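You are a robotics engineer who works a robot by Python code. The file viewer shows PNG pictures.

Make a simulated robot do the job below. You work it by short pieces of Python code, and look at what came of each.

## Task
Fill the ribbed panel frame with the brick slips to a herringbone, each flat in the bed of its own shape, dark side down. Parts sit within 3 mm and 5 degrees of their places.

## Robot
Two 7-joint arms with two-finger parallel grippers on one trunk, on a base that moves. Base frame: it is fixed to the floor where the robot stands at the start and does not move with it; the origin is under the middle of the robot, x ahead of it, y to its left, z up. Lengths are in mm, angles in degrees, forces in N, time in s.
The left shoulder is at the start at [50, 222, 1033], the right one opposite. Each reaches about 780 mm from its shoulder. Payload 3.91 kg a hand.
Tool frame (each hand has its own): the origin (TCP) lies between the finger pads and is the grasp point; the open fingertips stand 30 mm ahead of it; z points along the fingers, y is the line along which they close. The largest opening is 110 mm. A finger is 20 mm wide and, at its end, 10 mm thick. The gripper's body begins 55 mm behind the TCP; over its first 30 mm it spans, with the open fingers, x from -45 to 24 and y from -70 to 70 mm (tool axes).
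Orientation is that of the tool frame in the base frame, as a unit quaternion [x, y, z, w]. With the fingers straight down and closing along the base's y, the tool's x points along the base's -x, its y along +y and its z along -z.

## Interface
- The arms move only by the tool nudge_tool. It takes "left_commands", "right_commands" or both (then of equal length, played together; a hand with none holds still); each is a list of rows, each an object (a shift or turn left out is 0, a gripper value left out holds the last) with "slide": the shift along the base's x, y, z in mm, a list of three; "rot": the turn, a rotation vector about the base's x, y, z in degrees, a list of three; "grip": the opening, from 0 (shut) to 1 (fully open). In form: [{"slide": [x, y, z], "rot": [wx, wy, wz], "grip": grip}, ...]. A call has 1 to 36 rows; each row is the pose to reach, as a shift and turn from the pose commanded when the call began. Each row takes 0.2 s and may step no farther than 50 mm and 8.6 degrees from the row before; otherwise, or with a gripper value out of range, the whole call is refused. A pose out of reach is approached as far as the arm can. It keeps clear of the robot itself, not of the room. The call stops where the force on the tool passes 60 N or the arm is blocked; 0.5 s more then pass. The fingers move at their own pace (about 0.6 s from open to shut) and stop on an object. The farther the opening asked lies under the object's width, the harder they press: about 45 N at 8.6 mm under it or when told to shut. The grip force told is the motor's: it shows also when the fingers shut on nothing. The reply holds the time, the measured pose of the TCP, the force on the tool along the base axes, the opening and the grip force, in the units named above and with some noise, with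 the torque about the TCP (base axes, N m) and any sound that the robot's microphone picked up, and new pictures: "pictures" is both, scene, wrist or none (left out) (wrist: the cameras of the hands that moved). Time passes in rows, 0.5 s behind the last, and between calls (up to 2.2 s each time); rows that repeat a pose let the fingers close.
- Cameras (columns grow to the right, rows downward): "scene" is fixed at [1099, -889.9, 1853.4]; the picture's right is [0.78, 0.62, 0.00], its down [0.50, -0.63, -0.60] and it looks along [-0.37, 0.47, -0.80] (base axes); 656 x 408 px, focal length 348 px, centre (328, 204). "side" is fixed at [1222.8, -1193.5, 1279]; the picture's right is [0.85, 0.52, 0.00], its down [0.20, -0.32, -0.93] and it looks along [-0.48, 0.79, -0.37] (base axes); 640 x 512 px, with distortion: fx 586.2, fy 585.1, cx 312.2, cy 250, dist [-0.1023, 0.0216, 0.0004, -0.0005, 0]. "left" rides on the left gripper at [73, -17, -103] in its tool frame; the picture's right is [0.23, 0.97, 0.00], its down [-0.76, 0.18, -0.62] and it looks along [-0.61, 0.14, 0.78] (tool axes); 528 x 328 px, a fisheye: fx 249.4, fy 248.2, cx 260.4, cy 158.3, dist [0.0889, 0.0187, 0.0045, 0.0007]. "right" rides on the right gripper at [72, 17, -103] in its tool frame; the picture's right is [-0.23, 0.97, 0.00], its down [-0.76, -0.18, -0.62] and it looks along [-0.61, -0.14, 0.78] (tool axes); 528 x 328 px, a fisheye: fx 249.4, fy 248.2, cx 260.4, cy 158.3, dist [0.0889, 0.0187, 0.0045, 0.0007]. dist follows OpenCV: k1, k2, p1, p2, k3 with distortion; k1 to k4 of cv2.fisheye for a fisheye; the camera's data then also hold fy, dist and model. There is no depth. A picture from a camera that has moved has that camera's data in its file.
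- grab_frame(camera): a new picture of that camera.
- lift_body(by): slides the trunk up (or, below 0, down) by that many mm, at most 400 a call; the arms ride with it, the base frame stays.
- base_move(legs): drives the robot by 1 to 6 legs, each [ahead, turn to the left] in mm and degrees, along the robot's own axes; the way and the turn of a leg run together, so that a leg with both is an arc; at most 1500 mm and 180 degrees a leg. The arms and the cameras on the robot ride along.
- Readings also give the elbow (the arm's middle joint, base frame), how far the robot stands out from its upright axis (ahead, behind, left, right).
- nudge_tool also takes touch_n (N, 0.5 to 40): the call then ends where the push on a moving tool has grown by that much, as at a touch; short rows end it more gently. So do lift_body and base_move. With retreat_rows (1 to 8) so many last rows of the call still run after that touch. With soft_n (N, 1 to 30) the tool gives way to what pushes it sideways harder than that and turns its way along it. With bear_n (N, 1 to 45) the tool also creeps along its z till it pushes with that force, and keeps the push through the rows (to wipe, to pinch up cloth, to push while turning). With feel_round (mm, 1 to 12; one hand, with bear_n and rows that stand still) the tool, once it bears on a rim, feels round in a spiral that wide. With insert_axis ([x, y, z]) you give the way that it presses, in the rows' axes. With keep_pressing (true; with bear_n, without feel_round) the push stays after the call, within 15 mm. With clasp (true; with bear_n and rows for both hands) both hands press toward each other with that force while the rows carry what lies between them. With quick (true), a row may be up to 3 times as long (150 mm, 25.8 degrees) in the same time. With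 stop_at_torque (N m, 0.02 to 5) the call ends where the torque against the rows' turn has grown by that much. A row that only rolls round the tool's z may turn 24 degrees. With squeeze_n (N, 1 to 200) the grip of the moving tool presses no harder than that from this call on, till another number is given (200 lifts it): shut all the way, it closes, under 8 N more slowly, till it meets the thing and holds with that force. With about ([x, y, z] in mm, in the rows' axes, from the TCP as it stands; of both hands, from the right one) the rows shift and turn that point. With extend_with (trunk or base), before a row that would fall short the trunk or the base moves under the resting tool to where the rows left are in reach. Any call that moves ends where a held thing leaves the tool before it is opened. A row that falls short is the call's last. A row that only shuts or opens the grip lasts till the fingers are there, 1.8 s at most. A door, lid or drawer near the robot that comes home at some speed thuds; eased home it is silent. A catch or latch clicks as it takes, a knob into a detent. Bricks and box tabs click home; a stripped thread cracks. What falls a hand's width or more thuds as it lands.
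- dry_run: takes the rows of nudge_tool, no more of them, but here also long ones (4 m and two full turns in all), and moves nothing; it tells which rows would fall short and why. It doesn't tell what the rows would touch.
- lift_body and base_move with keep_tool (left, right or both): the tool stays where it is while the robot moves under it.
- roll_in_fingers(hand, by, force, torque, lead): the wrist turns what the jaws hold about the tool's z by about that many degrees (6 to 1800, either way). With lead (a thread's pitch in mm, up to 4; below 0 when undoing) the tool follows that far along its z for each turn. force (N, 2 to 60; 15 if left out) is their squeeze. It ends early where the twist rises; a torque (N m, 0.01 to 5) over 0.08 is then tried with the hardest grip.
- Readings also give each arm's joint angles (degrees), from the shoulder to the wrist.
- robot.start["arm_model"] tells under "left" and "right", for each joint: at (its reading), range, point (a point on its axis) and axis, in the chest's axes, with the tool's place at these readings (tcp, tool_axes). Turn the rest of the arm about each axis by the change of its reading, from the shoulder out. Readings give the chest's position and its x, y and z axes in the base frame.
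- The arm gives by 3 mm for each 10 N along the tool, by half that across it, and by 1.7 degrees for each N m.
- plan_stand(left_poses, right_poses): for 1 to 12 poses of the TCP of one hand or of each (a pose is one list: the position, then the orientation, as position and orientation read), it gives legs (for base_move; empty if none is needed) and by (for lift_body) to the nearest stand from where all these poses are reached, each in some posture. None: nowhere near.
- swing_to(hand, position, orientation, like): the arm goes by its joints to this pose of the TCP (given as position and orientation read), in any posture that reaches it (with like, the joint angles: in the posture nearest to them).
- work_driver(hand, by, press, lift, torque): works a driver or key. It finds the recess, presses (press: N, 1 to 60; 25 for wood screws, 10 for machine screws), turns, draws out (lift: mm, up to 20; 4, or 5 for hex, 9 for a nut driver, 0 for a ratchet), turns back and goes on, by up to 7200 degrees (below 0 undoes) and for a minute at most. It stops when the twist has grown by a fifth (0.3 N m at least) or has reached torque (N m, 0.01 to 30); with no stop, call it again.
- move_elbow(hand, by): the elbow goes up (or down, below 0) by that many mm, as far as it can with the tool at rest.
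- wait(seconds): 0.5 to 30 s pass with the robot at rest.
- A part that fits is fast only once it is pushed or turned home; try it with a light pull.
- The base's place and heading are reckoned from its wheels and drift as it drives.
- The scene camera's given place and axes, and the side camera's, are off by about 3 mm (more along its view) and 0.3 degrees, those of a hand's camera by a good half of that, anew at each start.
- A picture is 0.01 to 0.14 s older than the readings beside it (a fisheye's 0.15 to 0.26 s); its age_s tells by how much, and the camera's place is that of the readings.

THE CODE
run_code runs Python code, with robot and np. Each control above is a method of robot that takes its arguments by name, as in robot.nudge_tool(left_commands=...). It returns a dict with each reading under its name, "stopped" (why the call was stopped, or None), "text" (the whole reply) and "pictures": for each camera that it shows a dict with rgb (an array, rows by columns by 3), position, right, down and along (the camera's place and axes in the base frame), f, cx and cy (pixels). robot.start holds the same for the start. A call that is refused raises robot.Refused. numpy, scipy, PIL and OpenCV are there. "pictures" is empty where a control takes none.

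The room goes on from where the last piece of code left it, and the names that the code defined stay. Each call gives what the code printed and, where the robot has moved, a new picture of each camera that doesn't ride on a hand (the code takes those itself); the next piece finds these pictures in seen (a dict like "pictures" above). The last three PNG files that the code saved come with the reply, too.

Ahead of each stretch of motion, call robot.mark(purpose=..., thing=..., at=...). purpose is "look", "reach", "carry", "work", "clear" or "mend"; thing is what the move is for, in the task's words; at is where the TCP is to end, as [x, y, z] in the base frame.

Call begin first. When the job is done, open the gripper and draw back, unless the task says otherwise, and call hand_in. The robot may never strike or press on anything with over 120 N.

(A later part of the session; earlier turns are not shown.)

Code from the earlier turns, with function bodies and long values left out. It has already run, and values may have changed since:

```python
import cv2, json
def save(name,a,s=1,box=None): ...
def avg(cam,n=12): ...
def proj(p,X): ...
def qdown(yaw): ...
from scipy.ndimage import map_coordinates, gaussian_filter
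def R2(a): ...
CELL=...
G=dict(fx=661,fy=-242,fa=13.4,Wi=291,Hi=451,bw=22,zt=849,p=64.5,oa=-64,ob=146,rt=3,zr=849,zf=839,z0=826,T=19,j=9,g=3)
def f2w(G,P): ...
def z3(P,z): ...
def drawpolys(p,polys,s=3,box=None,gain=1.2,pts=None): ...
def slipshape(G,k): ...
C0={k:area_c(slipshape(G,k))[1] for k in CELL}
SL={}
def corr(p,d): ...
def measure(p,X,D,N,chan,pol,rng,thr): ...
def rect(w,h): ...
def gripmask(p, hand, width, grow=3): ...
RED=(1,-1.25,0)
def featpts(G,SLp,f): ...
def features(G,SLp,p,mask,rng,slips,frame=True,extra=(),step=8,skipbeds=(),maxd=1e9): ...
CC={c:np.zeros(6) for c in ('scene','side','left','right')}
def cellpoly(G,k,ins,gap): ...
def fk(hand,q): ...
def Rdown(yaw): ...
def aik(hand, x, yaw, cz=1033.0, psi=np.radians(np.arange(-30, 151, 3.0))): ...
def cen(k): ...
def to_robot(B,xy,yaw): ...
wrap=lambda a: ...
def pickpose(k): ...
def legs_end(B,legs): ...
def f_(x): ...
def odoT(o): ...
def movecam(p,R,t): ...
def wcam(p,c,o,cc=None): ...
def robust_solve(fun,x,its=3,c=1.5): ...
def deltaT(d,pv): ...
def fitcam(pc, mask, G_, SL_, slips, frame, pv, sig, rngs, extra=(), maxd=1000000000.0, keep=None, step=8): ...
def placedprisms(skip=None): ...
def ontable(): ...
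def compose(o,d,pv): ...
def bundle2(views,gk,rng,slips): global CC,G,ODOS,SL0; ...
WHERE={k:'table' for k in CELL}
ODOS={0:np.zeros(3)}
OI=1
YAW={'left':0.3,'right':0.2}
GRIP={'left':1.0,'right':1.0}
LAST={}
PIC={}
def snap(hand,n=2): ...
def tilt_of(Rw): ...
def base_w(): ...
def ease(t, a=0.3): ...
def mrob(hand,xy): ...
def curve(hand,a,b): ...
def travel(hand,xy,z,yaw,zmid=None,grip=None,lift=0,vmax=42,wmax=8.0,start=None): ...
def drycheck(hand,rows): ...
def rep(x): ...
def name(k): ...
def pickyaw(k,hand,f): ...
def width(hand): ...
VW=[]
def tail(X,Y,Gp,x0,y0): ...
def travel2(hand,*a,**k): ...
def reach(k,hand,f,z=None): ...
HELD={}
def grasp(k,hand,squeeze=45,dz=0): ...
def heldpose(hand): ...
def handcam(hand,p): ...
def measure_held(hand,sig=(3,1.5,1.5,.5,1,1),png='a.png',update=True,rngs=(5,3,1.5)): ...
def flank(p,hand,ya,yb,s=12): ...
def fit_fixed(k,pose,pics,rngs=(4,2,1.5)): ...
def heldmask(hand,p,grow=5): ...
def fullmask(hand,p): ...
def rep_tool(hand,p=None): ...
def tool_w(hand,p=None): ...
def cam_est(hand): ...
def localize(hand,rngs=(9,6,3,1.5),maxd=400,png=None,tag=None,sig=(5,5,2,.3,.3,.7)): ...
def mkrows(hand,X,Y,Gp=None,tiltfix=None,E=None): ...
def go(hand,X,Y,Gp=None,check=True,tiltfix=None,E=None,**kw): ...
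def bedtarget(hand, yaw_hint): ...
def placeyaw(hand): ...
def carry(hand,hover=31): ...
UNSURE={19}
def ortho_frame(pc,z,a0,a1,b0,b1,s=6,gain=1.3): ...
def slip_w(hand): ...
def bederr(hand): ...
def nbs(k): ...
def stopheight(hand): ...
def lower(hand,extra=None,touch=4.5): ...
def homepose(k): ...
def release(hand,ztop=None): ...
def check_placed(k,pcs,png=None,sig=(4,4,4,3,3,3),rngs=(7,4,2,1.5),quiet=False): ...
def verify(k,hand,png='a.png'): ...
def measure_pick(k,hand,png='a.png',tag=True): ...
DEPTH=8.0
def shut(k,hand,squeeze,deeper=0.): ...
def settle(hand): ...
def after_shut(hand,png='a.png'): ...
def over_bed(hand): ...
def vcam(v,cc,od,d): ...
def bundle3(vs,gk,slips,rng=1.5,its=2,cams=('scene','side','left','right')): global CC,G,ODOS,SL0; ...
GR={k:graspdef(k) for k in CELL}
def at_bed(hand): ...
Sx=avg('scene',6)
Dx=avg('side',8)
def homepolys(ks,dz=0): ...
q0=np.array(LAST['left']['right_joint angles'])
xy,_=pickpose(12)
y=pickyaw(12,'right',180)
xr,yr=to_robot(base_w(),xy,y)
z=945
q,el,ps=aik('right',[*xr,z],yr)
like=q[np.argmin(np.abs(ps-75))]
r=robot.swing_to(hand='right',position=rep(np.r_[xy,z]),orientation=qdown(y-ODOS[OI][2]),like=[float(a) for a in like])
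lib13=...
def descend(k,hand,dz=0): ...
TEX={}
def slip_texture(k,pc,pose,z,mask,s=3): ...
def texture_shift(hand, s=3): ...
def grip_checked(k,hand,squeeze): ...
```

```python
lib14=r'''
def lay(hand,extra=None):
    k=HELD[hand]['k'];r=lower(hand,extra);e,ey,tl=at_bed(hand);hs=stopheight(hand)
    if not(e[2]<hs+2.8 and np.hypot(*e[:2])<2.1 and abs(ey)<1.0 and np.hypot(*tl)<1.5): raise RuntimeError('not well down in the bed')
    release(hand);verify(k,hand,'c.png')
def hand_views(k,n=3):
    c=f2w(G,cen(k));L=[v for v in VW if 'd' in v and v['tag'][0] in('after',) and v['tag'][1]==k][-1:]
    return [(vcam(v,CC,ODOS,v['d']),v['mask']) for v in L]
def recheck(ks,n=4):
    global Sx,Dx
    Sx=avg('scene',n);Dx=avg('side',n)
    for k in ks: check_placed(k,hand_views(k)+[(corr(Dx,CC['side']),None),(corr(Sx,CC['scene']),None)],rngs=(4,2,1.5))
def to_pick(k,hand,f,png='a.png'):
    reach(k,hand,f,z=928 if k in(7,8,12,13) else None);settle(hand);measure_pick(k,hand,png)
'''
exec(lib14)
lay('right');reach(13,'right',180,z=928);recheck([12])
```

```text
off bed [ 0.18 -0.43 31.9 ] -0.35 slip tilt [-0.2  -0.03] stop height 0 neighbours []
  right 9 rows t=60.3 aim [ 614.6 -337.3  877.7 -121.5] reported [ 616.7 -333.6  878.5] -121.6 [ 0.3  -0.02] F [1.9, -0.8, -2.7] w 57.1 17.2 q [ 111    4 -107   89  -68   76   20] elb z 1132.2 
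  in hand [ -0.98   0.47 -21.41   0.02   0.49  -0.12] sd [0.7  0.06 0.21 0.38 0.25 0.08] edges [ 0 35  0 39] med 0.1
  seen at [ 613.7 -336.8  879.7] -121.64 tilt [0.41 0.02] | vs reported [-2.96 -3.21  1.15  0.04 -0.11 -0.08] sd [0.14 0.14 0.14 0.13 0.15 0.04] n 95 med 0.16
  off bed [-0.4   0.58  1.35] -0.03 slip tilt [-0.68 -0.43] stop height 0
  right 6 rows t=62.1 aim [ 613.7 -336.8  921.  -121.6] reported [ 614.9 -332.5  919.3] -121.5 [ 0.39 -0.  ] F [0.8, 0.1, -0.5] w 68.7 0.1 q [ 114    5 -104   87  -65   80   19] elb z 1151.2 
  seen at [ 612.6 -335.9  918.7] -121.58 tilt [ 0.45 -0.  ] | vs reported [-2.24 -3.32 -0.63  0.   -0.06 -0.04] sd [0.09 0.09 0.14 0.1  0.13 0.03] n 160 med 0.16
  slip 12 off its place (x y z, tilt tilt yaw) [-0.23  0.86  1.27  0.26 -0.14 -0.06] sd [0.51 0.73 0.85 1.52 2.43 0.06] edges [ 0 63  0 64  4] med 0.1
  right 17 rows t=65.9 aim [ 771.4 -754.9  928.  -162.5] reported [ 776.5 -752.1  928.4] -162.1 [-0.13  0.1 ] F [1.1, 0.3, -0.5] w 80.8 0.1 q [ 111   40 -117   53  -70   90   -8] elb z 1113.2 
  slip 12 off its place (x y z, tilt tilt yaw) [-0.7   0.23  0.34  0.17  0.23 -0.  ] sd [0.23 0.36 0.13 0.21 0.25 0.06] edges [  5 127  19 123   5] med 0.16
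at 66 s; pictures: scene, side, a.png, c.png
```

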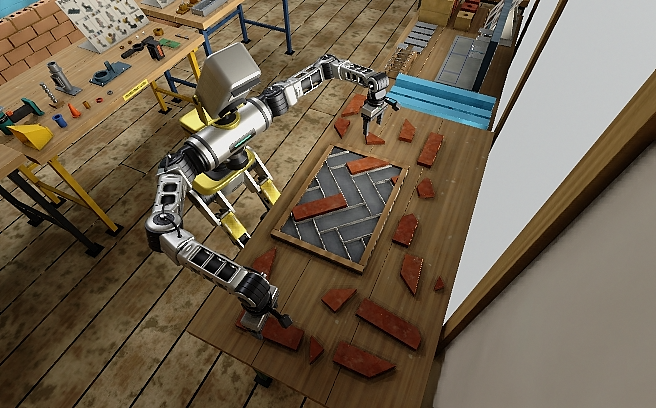

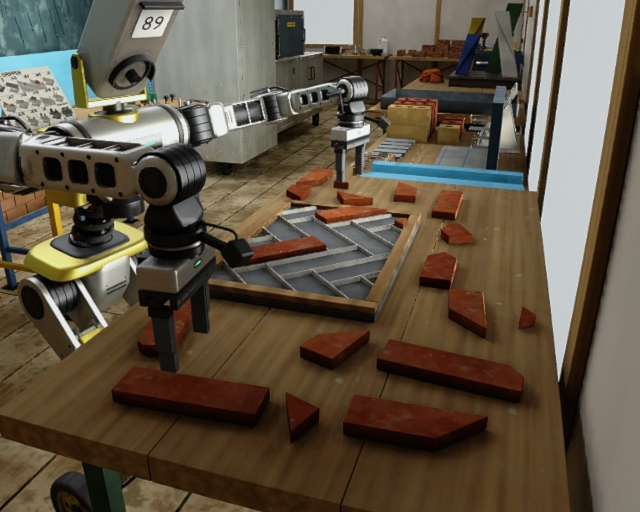

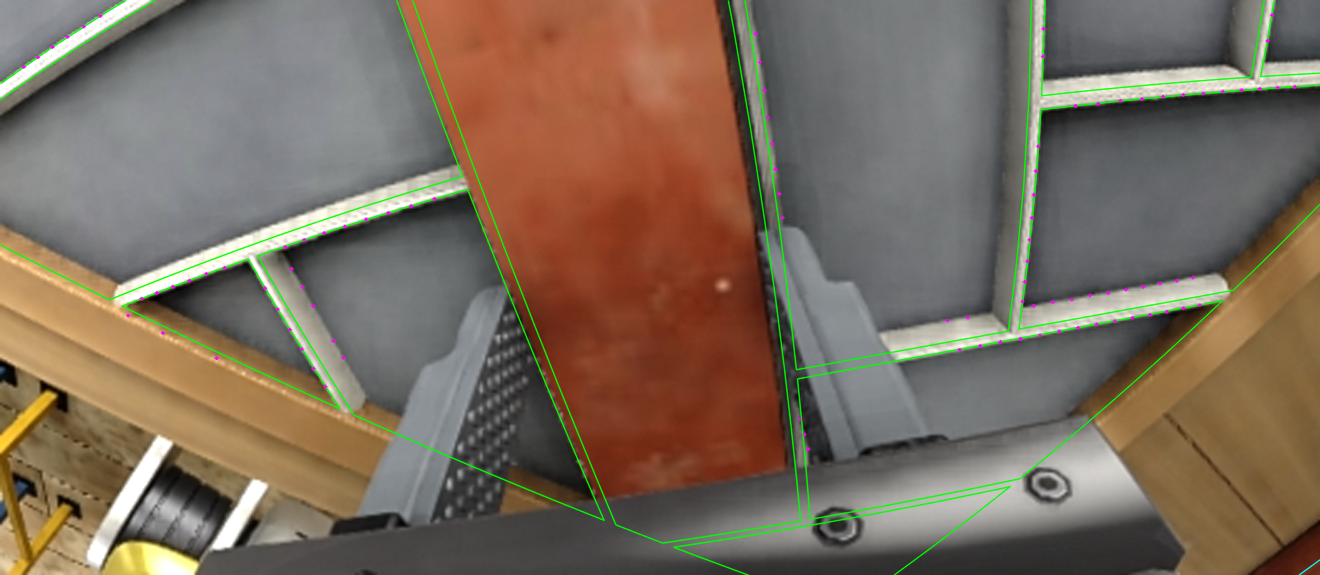

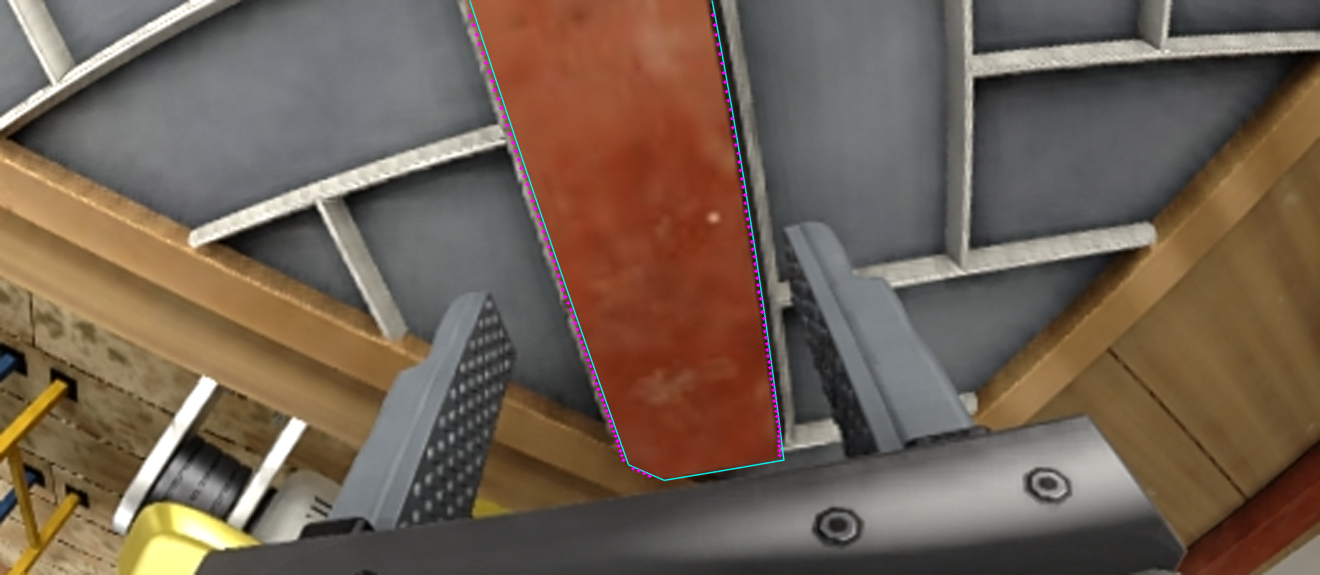

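```python
DEPTH=7.5
def pick(k,hand,squeeze):
    robot.mark(purpose='reach',thing=name(k),at=rep(np.r_[pickpose(k)[0],G['z0']+G['T']+30-DEPTH]))
    descend(k,hand);grip_checked(k,hand,squeeze)
snap('left');measure_pick(19,'left',None,False);pick(19,'left',10);carry('left');over_bed('left')
```

```text
seen at [552.2  86.3 921.8] 176.72 tilt [-0.12  0.22] | vs reported [-2.72 -0.07 -0.14  0.05  0.11 -0.18] sd [0.36 0.32 0.53 0.09 0.17 0.1 ] n 186 med 0.19
  slip 19 vs model [0.08 0.03 0.01] sd [0.16 0.08 0.12] edges [44 31 18] med 0.16 | in hand frame [-0.17 -0.85 -0.54] depth -50.95
  left 6 rows t=67.2 aim [552.4  87.1 863.4 176.2] reported [555.8  86.3 862.8] 176.4 [0.11 0.19] F [0.0, 0.7, 0.1] w 79.1 0.1 q [ 98  91 -94 106 -89  94  11] elb z 1035.5 
  seen at [552.7  86.5 864.4] 176.35 tilt [-0.11  0.26] | vs reported [-3.18  0.25  1.54  0.08  0.22 -0.04] sd [0.41 0.36 0.59 0.14 0.19 0.13] n 104 med 0.08
  slip 19 vs model [0.07 0.41 0.2 ] sd [0.13 0.06 0.1 ] edges [44 31 31] med 0.31 | in hand frame [ 0.33 -1.    0.04] depth 6.52
  shut t=69.4 w 55.3 of 55.3 7.3 F [0.4, -0.2, -0.1] [0.0, -0.01, -0.02] predicted in hand [  0.27   0.   -23.49   0.     0.13   0.  ] 
  seen at [552.5  86.7 863. ] 176.37 tilt [-0.14  0.36] | vs reported [-3.34  0.43  0.16  0.15  0.26 -0.01] sd [0.4  0.35 0.57 0.13 0.19 0.13] n 110 med 0.08
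  by the table [  0.03  -0.4  -22.08   0.35   0.16   0.  ] depth 7.9
  in hand [  0.6   -0.72 -21.95   0.04   0.03  -0.1 ] sd [0.34 0.09 0.28 0.19 0.19 0.13] edges [19 28  3] med 0.07
  texture: in-hand x 0.52 y -0.72 corr 0.89
  left 23 rows t=74.3 aim [ 584.7 -475.2  909.9  148.4] reported [ 586.9 -474.8  908.9] 148.1 [-0.25  0.27] F [0.4, 0.7, -0.8] w 55.3 7.1 q [100  -2 -89  84 -79  92  55] elb z 1084.4 
  in hand [ -0.59  -0.75 -21.24   0.27  -0.42   0.27] sd [0.14 0.09 0.28 0.37 0.41 0.12] edges [18 28 29] med 0.14
  seen at [ 583.6 -475.8  909.7] 148.31 tilt [-0.29  0.13] | vs reported [-3.33 -0.99  0.32 -0.11  0.07  0.17] sd [0.1  0.19 0.23 0.06 0.25 0.05] n 94 med 0.12
  F [-0.6, -0.3, -0.6] w 55.3 off bed [-0.45 -1.07 31.51] 0.32 slip tilt [ 0.79 -0.12]
at 75 s; pictures: scene, side, b.png, a.png
```

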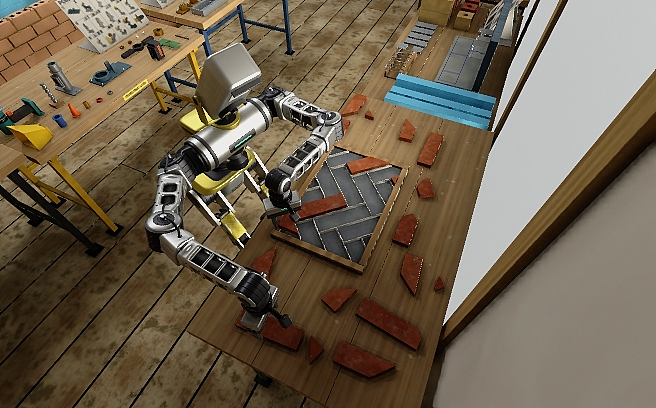

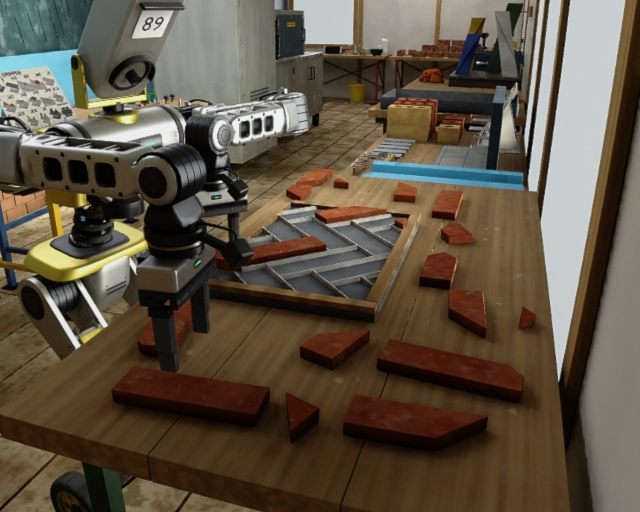

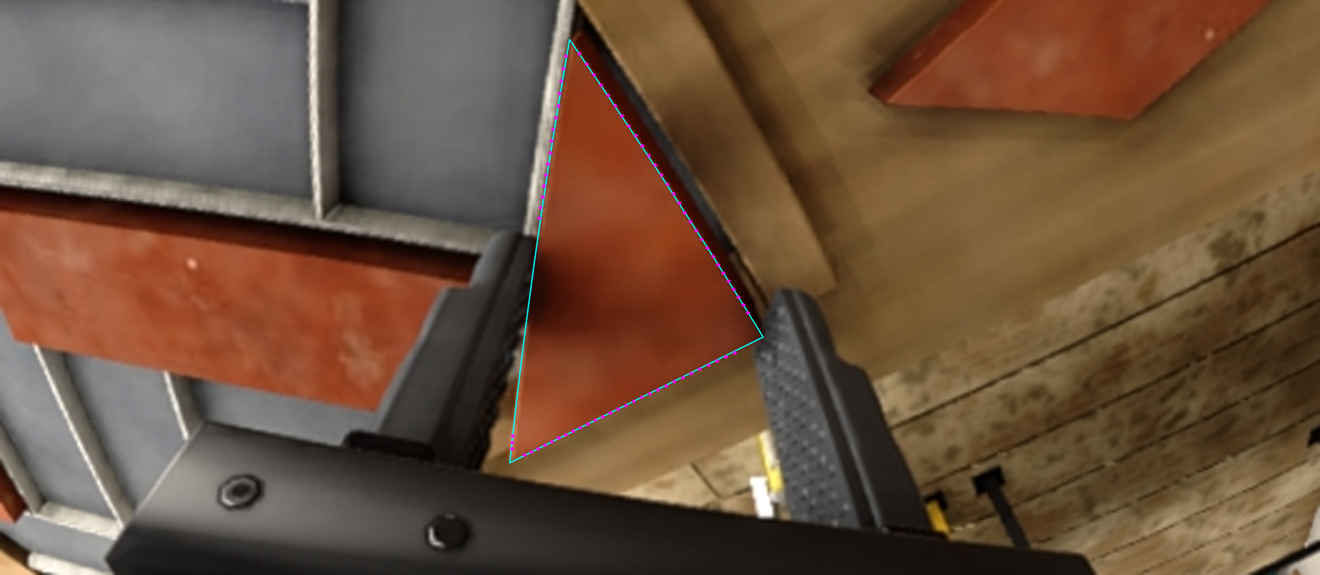

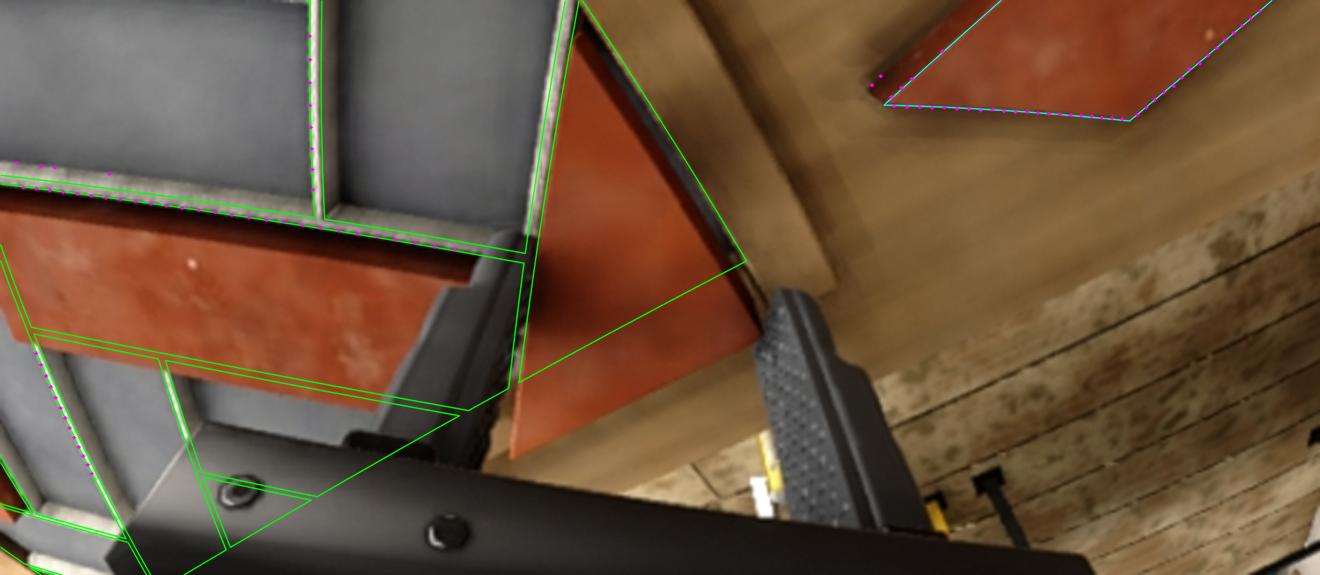

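```python
HSIG=(.7,.7,.1,.12,.35,.5)
lib15=r'''
def remeasure(hand,png=None):
    H=HELD[hand];H['d']=H['d0'].copy();return measure_held(hand,sig=HSIG,png=png)
def after_shut(hand,png='a.png'):
    localize(hand);H=HELD[hand];x,Rw,y=tool_w(hand);M=Rw@Rdown(0).T;xy,a=pickpose(H['k'])
    rel=M.T@(np.r_[xy,G['z0']+G['T']]-x);up=M.T@np.array([0,0,1.]);H['d']=np.array([rel[0],-.5 if hand=='left' else .3,rel[2],0,np.degrees(up[0]),0])
    print('  by the table',np.array2string(H['d'],precision=2),'depth',round(30+rel[2],1))
    measure_held(hand,sig=(.7,1.5,.15,.1,.15,1),png=png);H['d0']=H['d'].copy()
def over_bed(hand):
    k=HELD[hand]['k'];r=settle(hand);_,_,med=remeasure(hand,'b.png');tx,c=texture_shift(hand)
    if c>.7 and abs(tx-HELD[hand]['d'][0])<2: HELD[hand]['d'][0]=HELD[hand]['d0'][0]=(tx+HELD[hand]['d'][0])/2
    localize(hand,png='a.png',tag=('bed',k));e,ey,tl=bederr(hand)
    print('  F',r[hand+'_contact_force'],'w',r[hand+'_gripper_width'],'off bed',np.array2string(e,precision=2),round(ey,2),'slip tilt',np.array2string(tl,precision=2))
    return med,c
def at_bed(hand):
    k=HELD[hand]['k'];remeasure(hand);localize(hand,png='a.png',tag=('down',k));e,ey,tl=bederr(hand)
    print('  off bed',np.array2string(e,precision=2),round(ey,2),'slip tilt',np.array2string(tl,precision=2),'stop height',round(stopheight(hand),1));return e,ey,tl
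'''
exec(lib15)
HELD['left']['d0']=np.array([0.5,-0.72,-22.0,0,0.03,0]);remeasure('left');tx,c=texture_shift('left');HELD['left']['d'][0]=HELD['left']['d0'][0]=(tx+HELD['left']['d'][0])/2
lay('left');UNSURE.discard(19)
to_pick(18,'left',180,'b.png');recheck([19])
```

```text
in hand [ -0.16  -0.52 -21.93   0.02  -0.31   0.2 ] sd [0.12 0.09 0.1  0.12 0.27 0.12] edges [19 28 29] med 0.17
  texture: in-hand x 0.59 y -0.85 corr 0.76
  off bed [-1.18 -0.79 30.82] 0.24 slip tilt [ 0.57 -0.27] stop height 0 neighbours []
  left 9 rows t=76.9 aim [ 584.8 -475.   878.3  148.1] reported [ 589.5 -473.   878.1] 147.9 [0.42 0.21] F [-1.1, 2.4, -0.2] w 55.3 7.7 q [ 98  -2 -92  86 -82  89  55] elb z 1071.0 
  in hand [ -0.03  -0.45 -21.97   0.02   0.06   0.21] sd [0.12 0.11 0.1  0.12 0.29 0.14] edges [ 9 28 29] med 0.15
  seen at [ 585.2 -474.5  878.9] 147.98 tilt [0.42 0.07] | vs reported [-4.28 -1.65  0.82 -0.14 -0.01  0.13] sd [0.09 0.17 0.19 0.05 0.24 0.04] n 98 med 0.2
  off bed [ 1.15  0.13 -0.01] -0.08 slip tilt [-0.47 -0.02] stop height 0
  left 6 rows t=78.6 aim [ 585.2 -474.5  921.   148. ] reported [ 588.2 -476.1  920.7] 147.8 [0.41 0.32] F [-0.9, -0.5, 0.1] w 67.4 0.1 q [102  -2 -88  84 -79  93  54] elb z 1096.8 
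  seen at [ 585.8 -476.9  919.3] 148.03 tilt [0.4  0.33] | vs reported [-2.5  -0.71 -1.38  0.01  0.    0.2 ] sd [0.11 0.13 0.25 0.06 0.26 0.05] n 107 med 0.23
  slip 19 off its place (x y z, tilt tilt yaw) [ 3.52 -1.28  3.11 -0.2   0.86  0.17] sd [0.16 0.14 0.82 0.94 2.03 0.2 ] edges [44 31 31] med 0.11
  left 24 rows t=83.8 aim [651.4 226.3 921.  287.8] reported [655.9 227.3 921.2] 287.5 [-0.16  0.35] F [-0.3, -0.3, 0.1] w 80.3 0.1 q [103  65 -94  44 -92  99  86] elb z 1065.6 
  seen at [653.6 226.5 921.5] 287.49 tilt [-0.14  0.24] | vs reported [-2.12 -0.97  0.06 -0.12 -0.02 -0.04] sd [0.09 0.1  0.17 0.11 0.07 0.04] n 204 med 0.13
  slip 18 vs model [-0.08  0.11 -0.19] sd [0.07 0.13 0.11] edges [28 21 44 22] med 0.18 | in hand frame [-0.65 -2.25  0.11] depth -50.58
  slip 19 off its place (x y z, tilt tilt yaw) [ 3.29 -1.1   1.47 -1.59  3.74  0.53] sd [0.14 0.09 0.24 0.68 0.65 0.14] edges [87 49 56] med 0.2
at 84 s; pictures: scene, side, a.png, c.png, b.png
```

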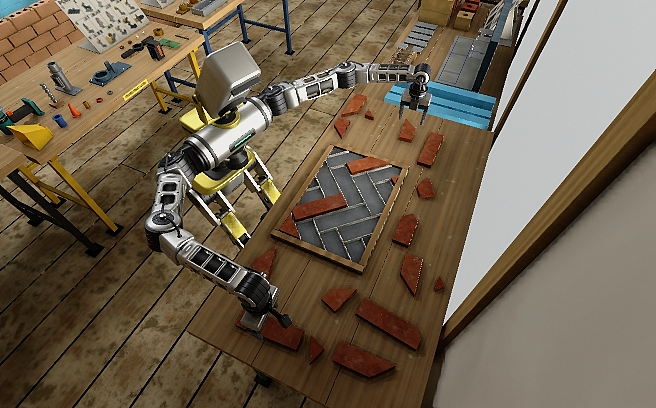

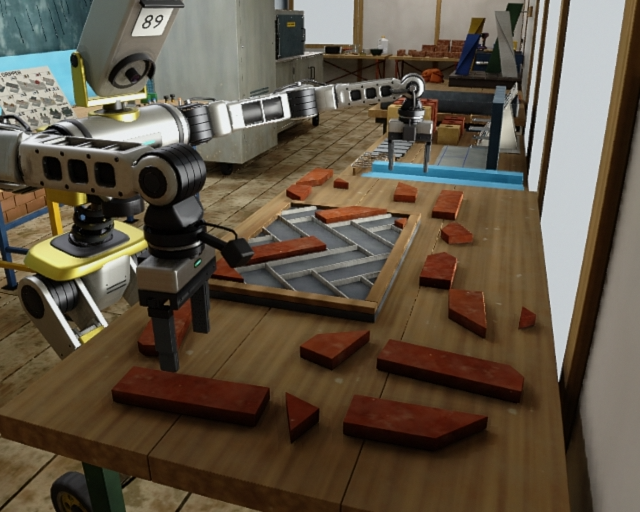

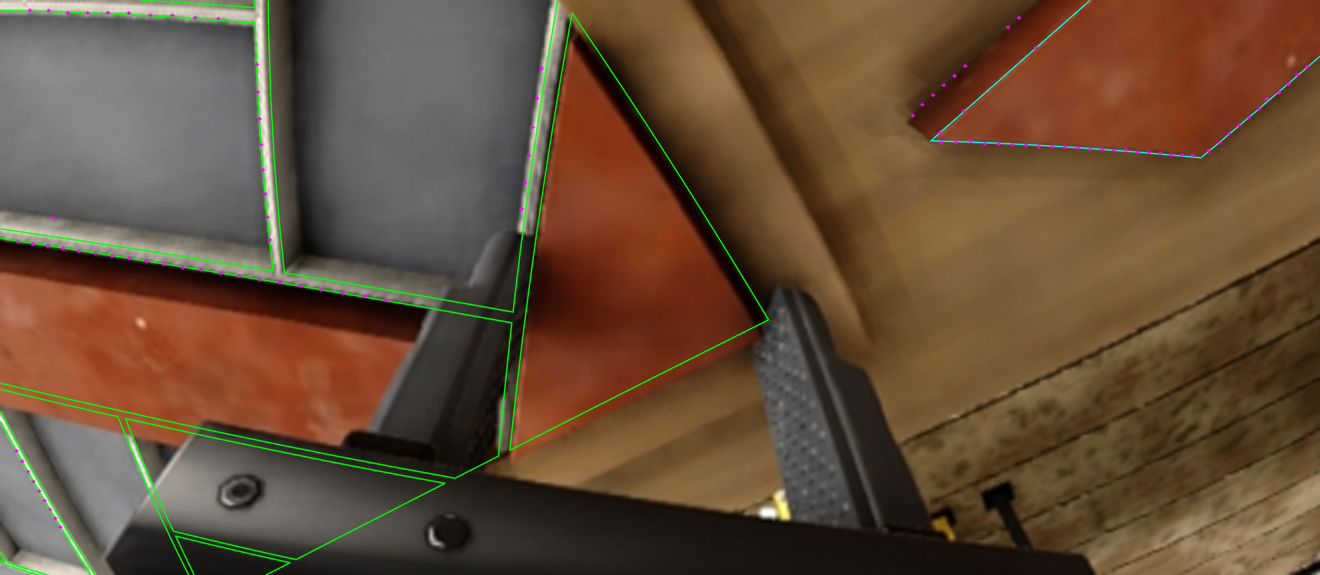

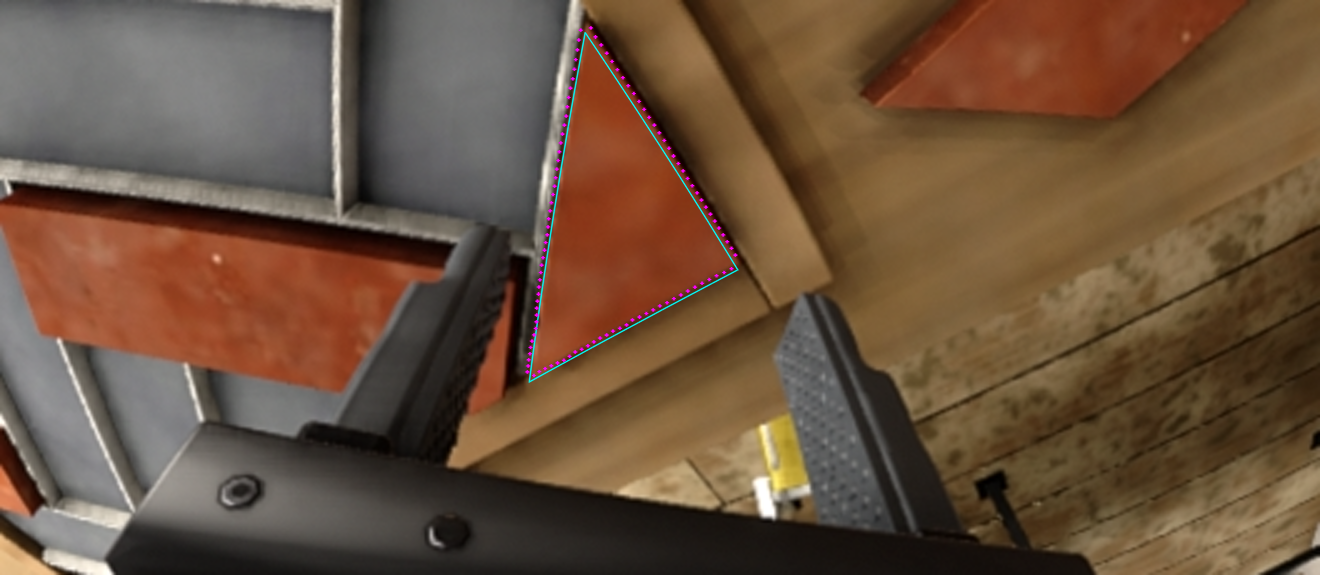

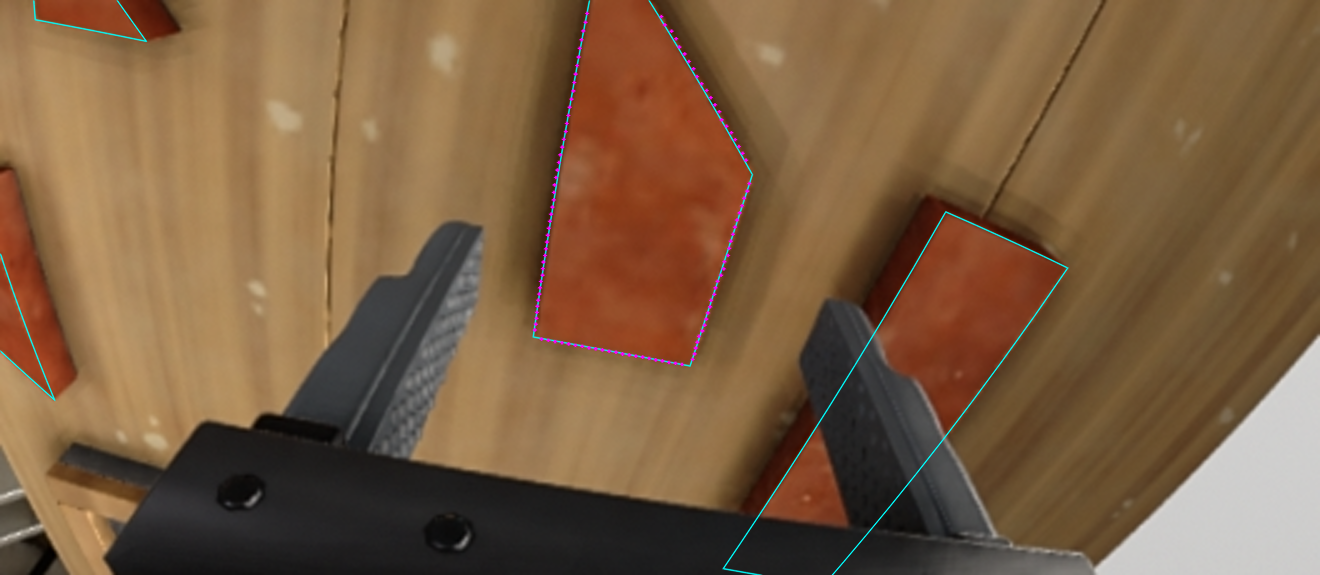

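```python
hv=hand_views(19)
check_placed(19,hv,sig=(4,4,.01,.01,.01,3))
Sx=avg('scene',12);Dx=avg('side',8);ps_=corr(Sx,CC['scene']);pd_=corr(Dx,CC['side'])
md=np.zeros((512,640),bool);md[:,:218]=True;md[:268,:256]=True
check_placed(19,hv+[(ps_,None),(pd_,md)],rngs=(4,2,1.5));check_placed(19,[(ps_,None),(pd_,md)],sig=(4,4,.01,.01,.01,3),rngs=(2,1.5))
def rectview(pc,k,z,half=70,s=6,gain=1.6,what='slip'):
    c=cen(k);A,B=np.meshgrid(np.arange(c[0]-half,c[0]+half,1/s),np.arange(c[1]+half,c[1]-half,-1/s));uv=proj(pc,z3(f2w(G,np.stack([A,B],-1)),z)).astype(np.float32)
    im=np.clip(cv2.remap(np.float32(pc['rgb']),uv[...,0],uv[...,1],cv2.INTER_CUBIC)*gain,0,255).astype(np.uint8)
    Ps=[slipshape(G,j) for j in CELL if WHERE[j]=='bed'] if what=='slip' else [cellpoly(G,j,G['rt']/2,0) for j in CELL]+[rect(G['Wi']+2*G['bw'],G['Hi']+2*G['bw'])]
    for P in Ps: cv2.polylines(im,[np.round((P-[c[0]-half,c[1]+half])*[s,-s]*16).astype(np.int32)],True,(0,255,255) if what=='slip' else (0,255,0),1,cv2.LINE_AA,4)
    return im
save('a.png',np.hstack([rectview(hv[0][0],19,G['zf']+G['T']),rectview(hv[0][0],19,G['zt'],what='bed')]))
save('b.png',np.hstack([drawpolys(pd_,homepolys([19,12]),12,(200,245,265,300),2),drawpolys(ps_,homepolys([19,12]),14,(262,200,318,247),1.8)[:660].repeat(1,0)[:658]][:1]))
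save('c.png',drawpolys(ps_,homepolys([19,12]),16,(262,200,318,247),1.8))
```

```text
slip 19 off its place (x y z, tilt tilt yaw) [ 3.2  -0.9   0.    0.    0.    0.17] sd [0.13 0.07 0.01 0.01 0.01 0.11] edges [44 31 31] med 0.28
  slip 19 off its place (x y z, tilt tilt yaw) [ 3.38 -1.11  1.88 -1.1   3.77  0.45] sd [0.14 0.09 0.25 0.73 0.65 0.14] edges [71 40 53] med 0.15
  slip 19 off its place (x y z, tilt tilt yaw) [ 1.23 -0.9  -0.    0.    0.    0.14] sd [0.58 0.48 0.01 0.01 0.01 0.65] edges [27  9 21] med 0.15
at 84 s; pictures: a.png, b.png, c.png
```

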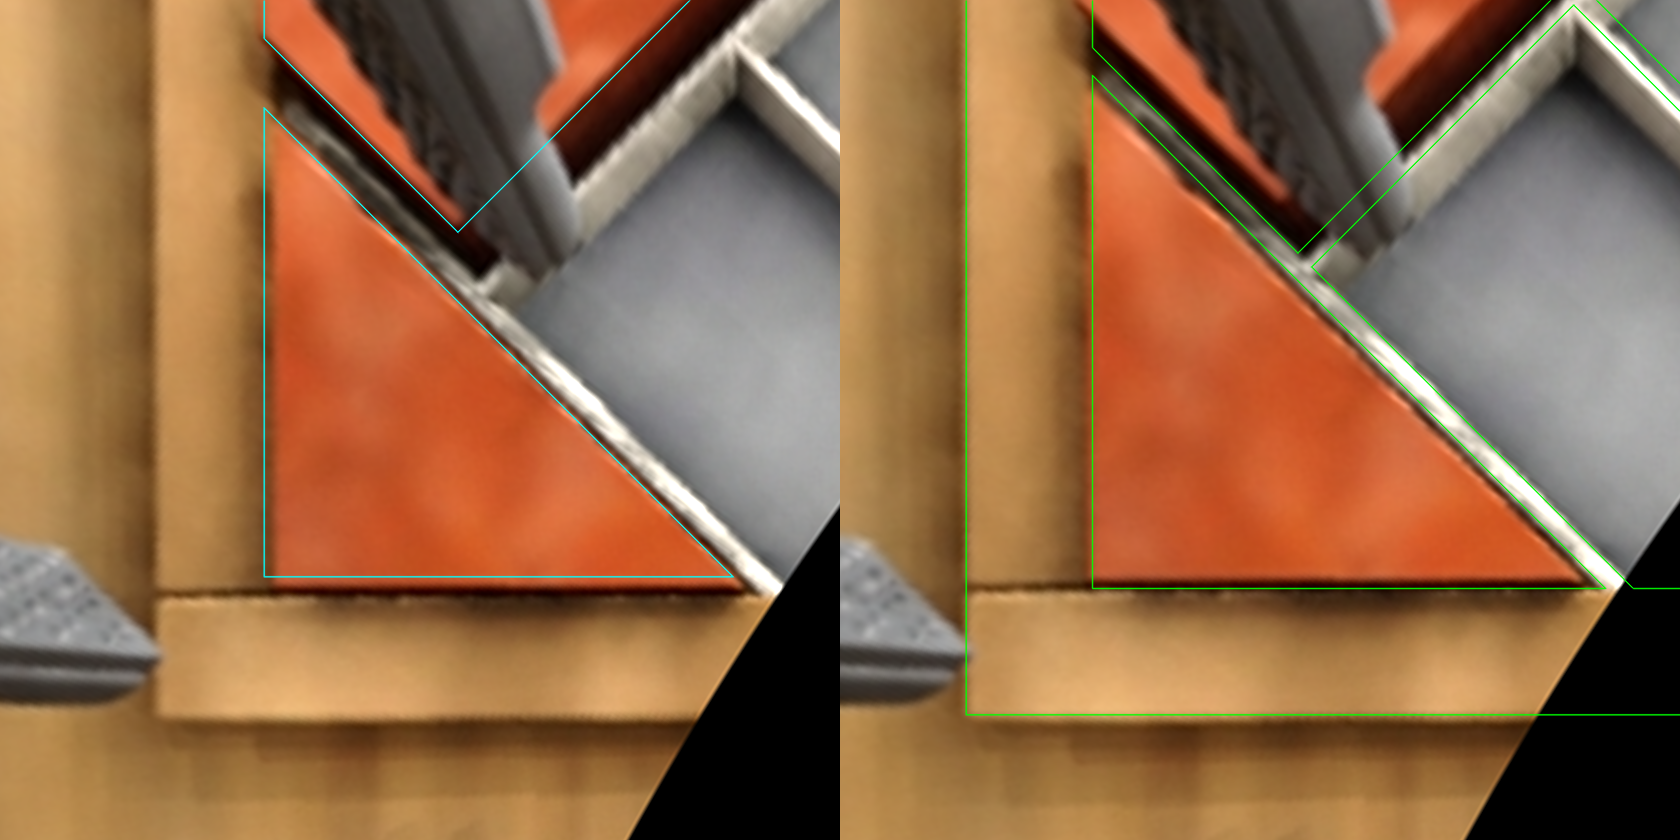

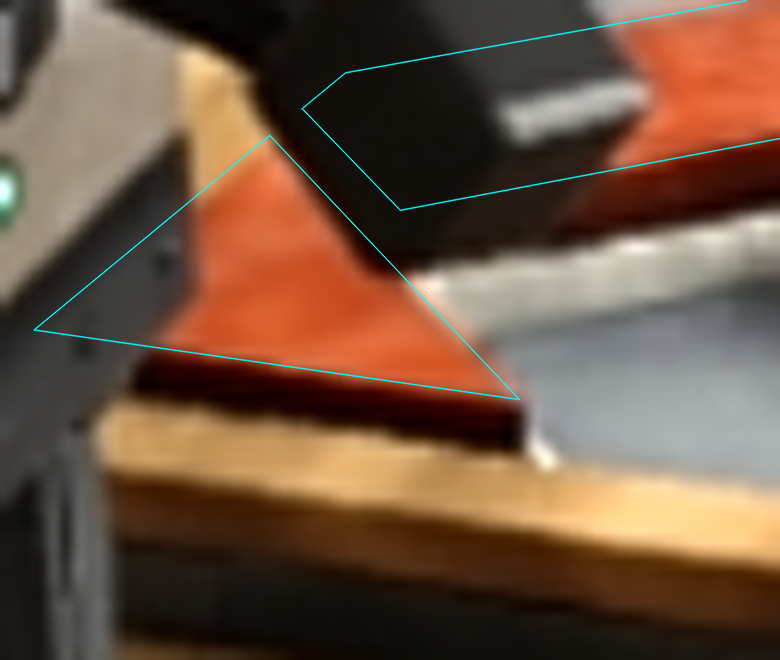

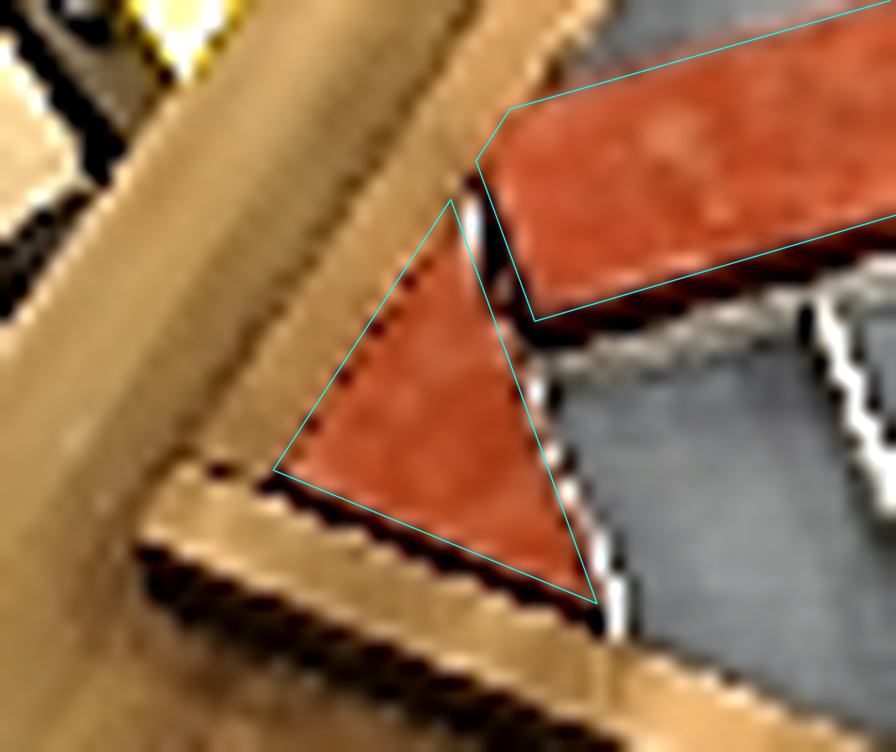

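```python
lib16=r'''
measure0=measure if 'measure0' not in globals() else measure0
FINE=True
def measure(p,X,D,N,chan,pol,rng,thr):
    q,n,ok,b=measure0(p,X,D,N,chan,pol,rng,thr)
    if FINE and chan==RED and p.get('model')=='fisheye' and rng<=3:
        t=np.stack([-n[:,1],n[:,0]],1);s=np.arange(-3,2.51,.25);w=np.array([-1.5,-.75,0,.75,1.5])
        Q=q[:,None,None,:]+s[None,:,None,None]*n[:,None,None,:]+w[None,None,:,None]*t[:,None,None,:]
        v=np.stack([map_coordinates(np.asarray(p['rgb'][...,c],np.float32),[Q[...,1],Q[...,0]],order=3,mode='nearest').mean(2) for c in range(3)],-1)
        g=np.linalg.norm(v[:,4:]-v[:,:-4],axis=2);ss=s[2:-2];d=np.zeros(len(q))
        for i in range(len(q)):
            gi=g[i];pk=[j for j in range(1,len(ss)-1) if gi[j]>=gi[j-1] and gi[j]>gi[j+1] and gi[j]>.55*gi.max()]
            if pk:
                j=pk[0];den=gi[j-1]-2*gi[j]+gi[j+1];d[i]=ss[j]+.25*.5*(gi[j-1]-gi[j+1])/min(den,-1e-6)
        q=q+n*d[:,None]
    return q,n,ok,b
def edge_offsets(k,pc,m,rng=3):
    # how far each top edge of a laid slip stands out from its place, in mm
    g=dict(G);g['z0']=G['zf'];g['fx']=1e5;S={k:homepose(k)};E={}
    for f in features(g,S,pc,m,rng,[k],False,placedprisms(k),step=4):
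        if f['top'][0]==0: continue
        f=dict(f);f['top']=np.ones(len(f['I']));X,D,N=featpts(g,S,f);s=((proj(pc,X+N)-proj(pc,X))*f['n']).sum(1);r=((f['q']-proj(pc,X))*f['n']).sum(1)
        for i,a in zip(f['I'],r/s): E.setdefault(int(i),[]).append(a)
    return {i:(round(float(np.median(E[i])),2),len(E[i])) for i in sorted(E)}
'''
exec(lib16)
for FINE in (False,True):
    for k in (3,5,12,19):
        pc,m=hand_views(k)[0];print(FINE,k,edge_offsets(k,pc,m,3))
    v=[v for v in VW if v.get('tag')==('after',19)][0];print('  12 seen from 19',edge_offsets(12,vcam(v,CC,ODOS,v['d']),v['mask']))
print(slipshape(G,19))
```

```text
False 3 {0: (0.38, 11), 1: (0.89, 63), 2: (0.04, 30), 3: (0.75, 41)}
False 5 {0: (-1.28, 12), 1: (1.89, 18), 2: (0.1, 12)}
False 12 {1: (-0.53, 63), 3: (1.0, 64), 4: (0.75, 4)}
False 19 {0: (1.06, 44), 1: (-1.47, 31), 2: (1.65, 31)}
  12 seen from 19 {0: (-0.31, 10), 1: (-1.59, 61), 2: (0.65, 14), 3: (1.62, 45), 4: (0.84, 3)}
True 3 {0: (-0.59, 11), 1: (-0.18, 63), 2: (0.06, 30), 3: (0.56, 41)}
True 5 {0: (-1.28, 12), 1: (0.98, 18), 2: (0.06, 12)}
True 12 {1: (-1.31, 63), 3: (1.06, 64), 4: (-0.07, 4)}
True 19 {0: (0.15, 44), 1: (-1.64, 31), 2: (1.65, 31)}
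  12 seen from 19 {0: (-0.31, 10), 1: (-1.59, 61), 2: (0.16, 14), 3: (1.52, 45), 4: (-0.15, 3)}
[[ -67.6 -228.4]
 [-145.8 -150.3]
 [-145.8 -228.4]]
at 84 s; pictures: none, as the robot has not moved
```

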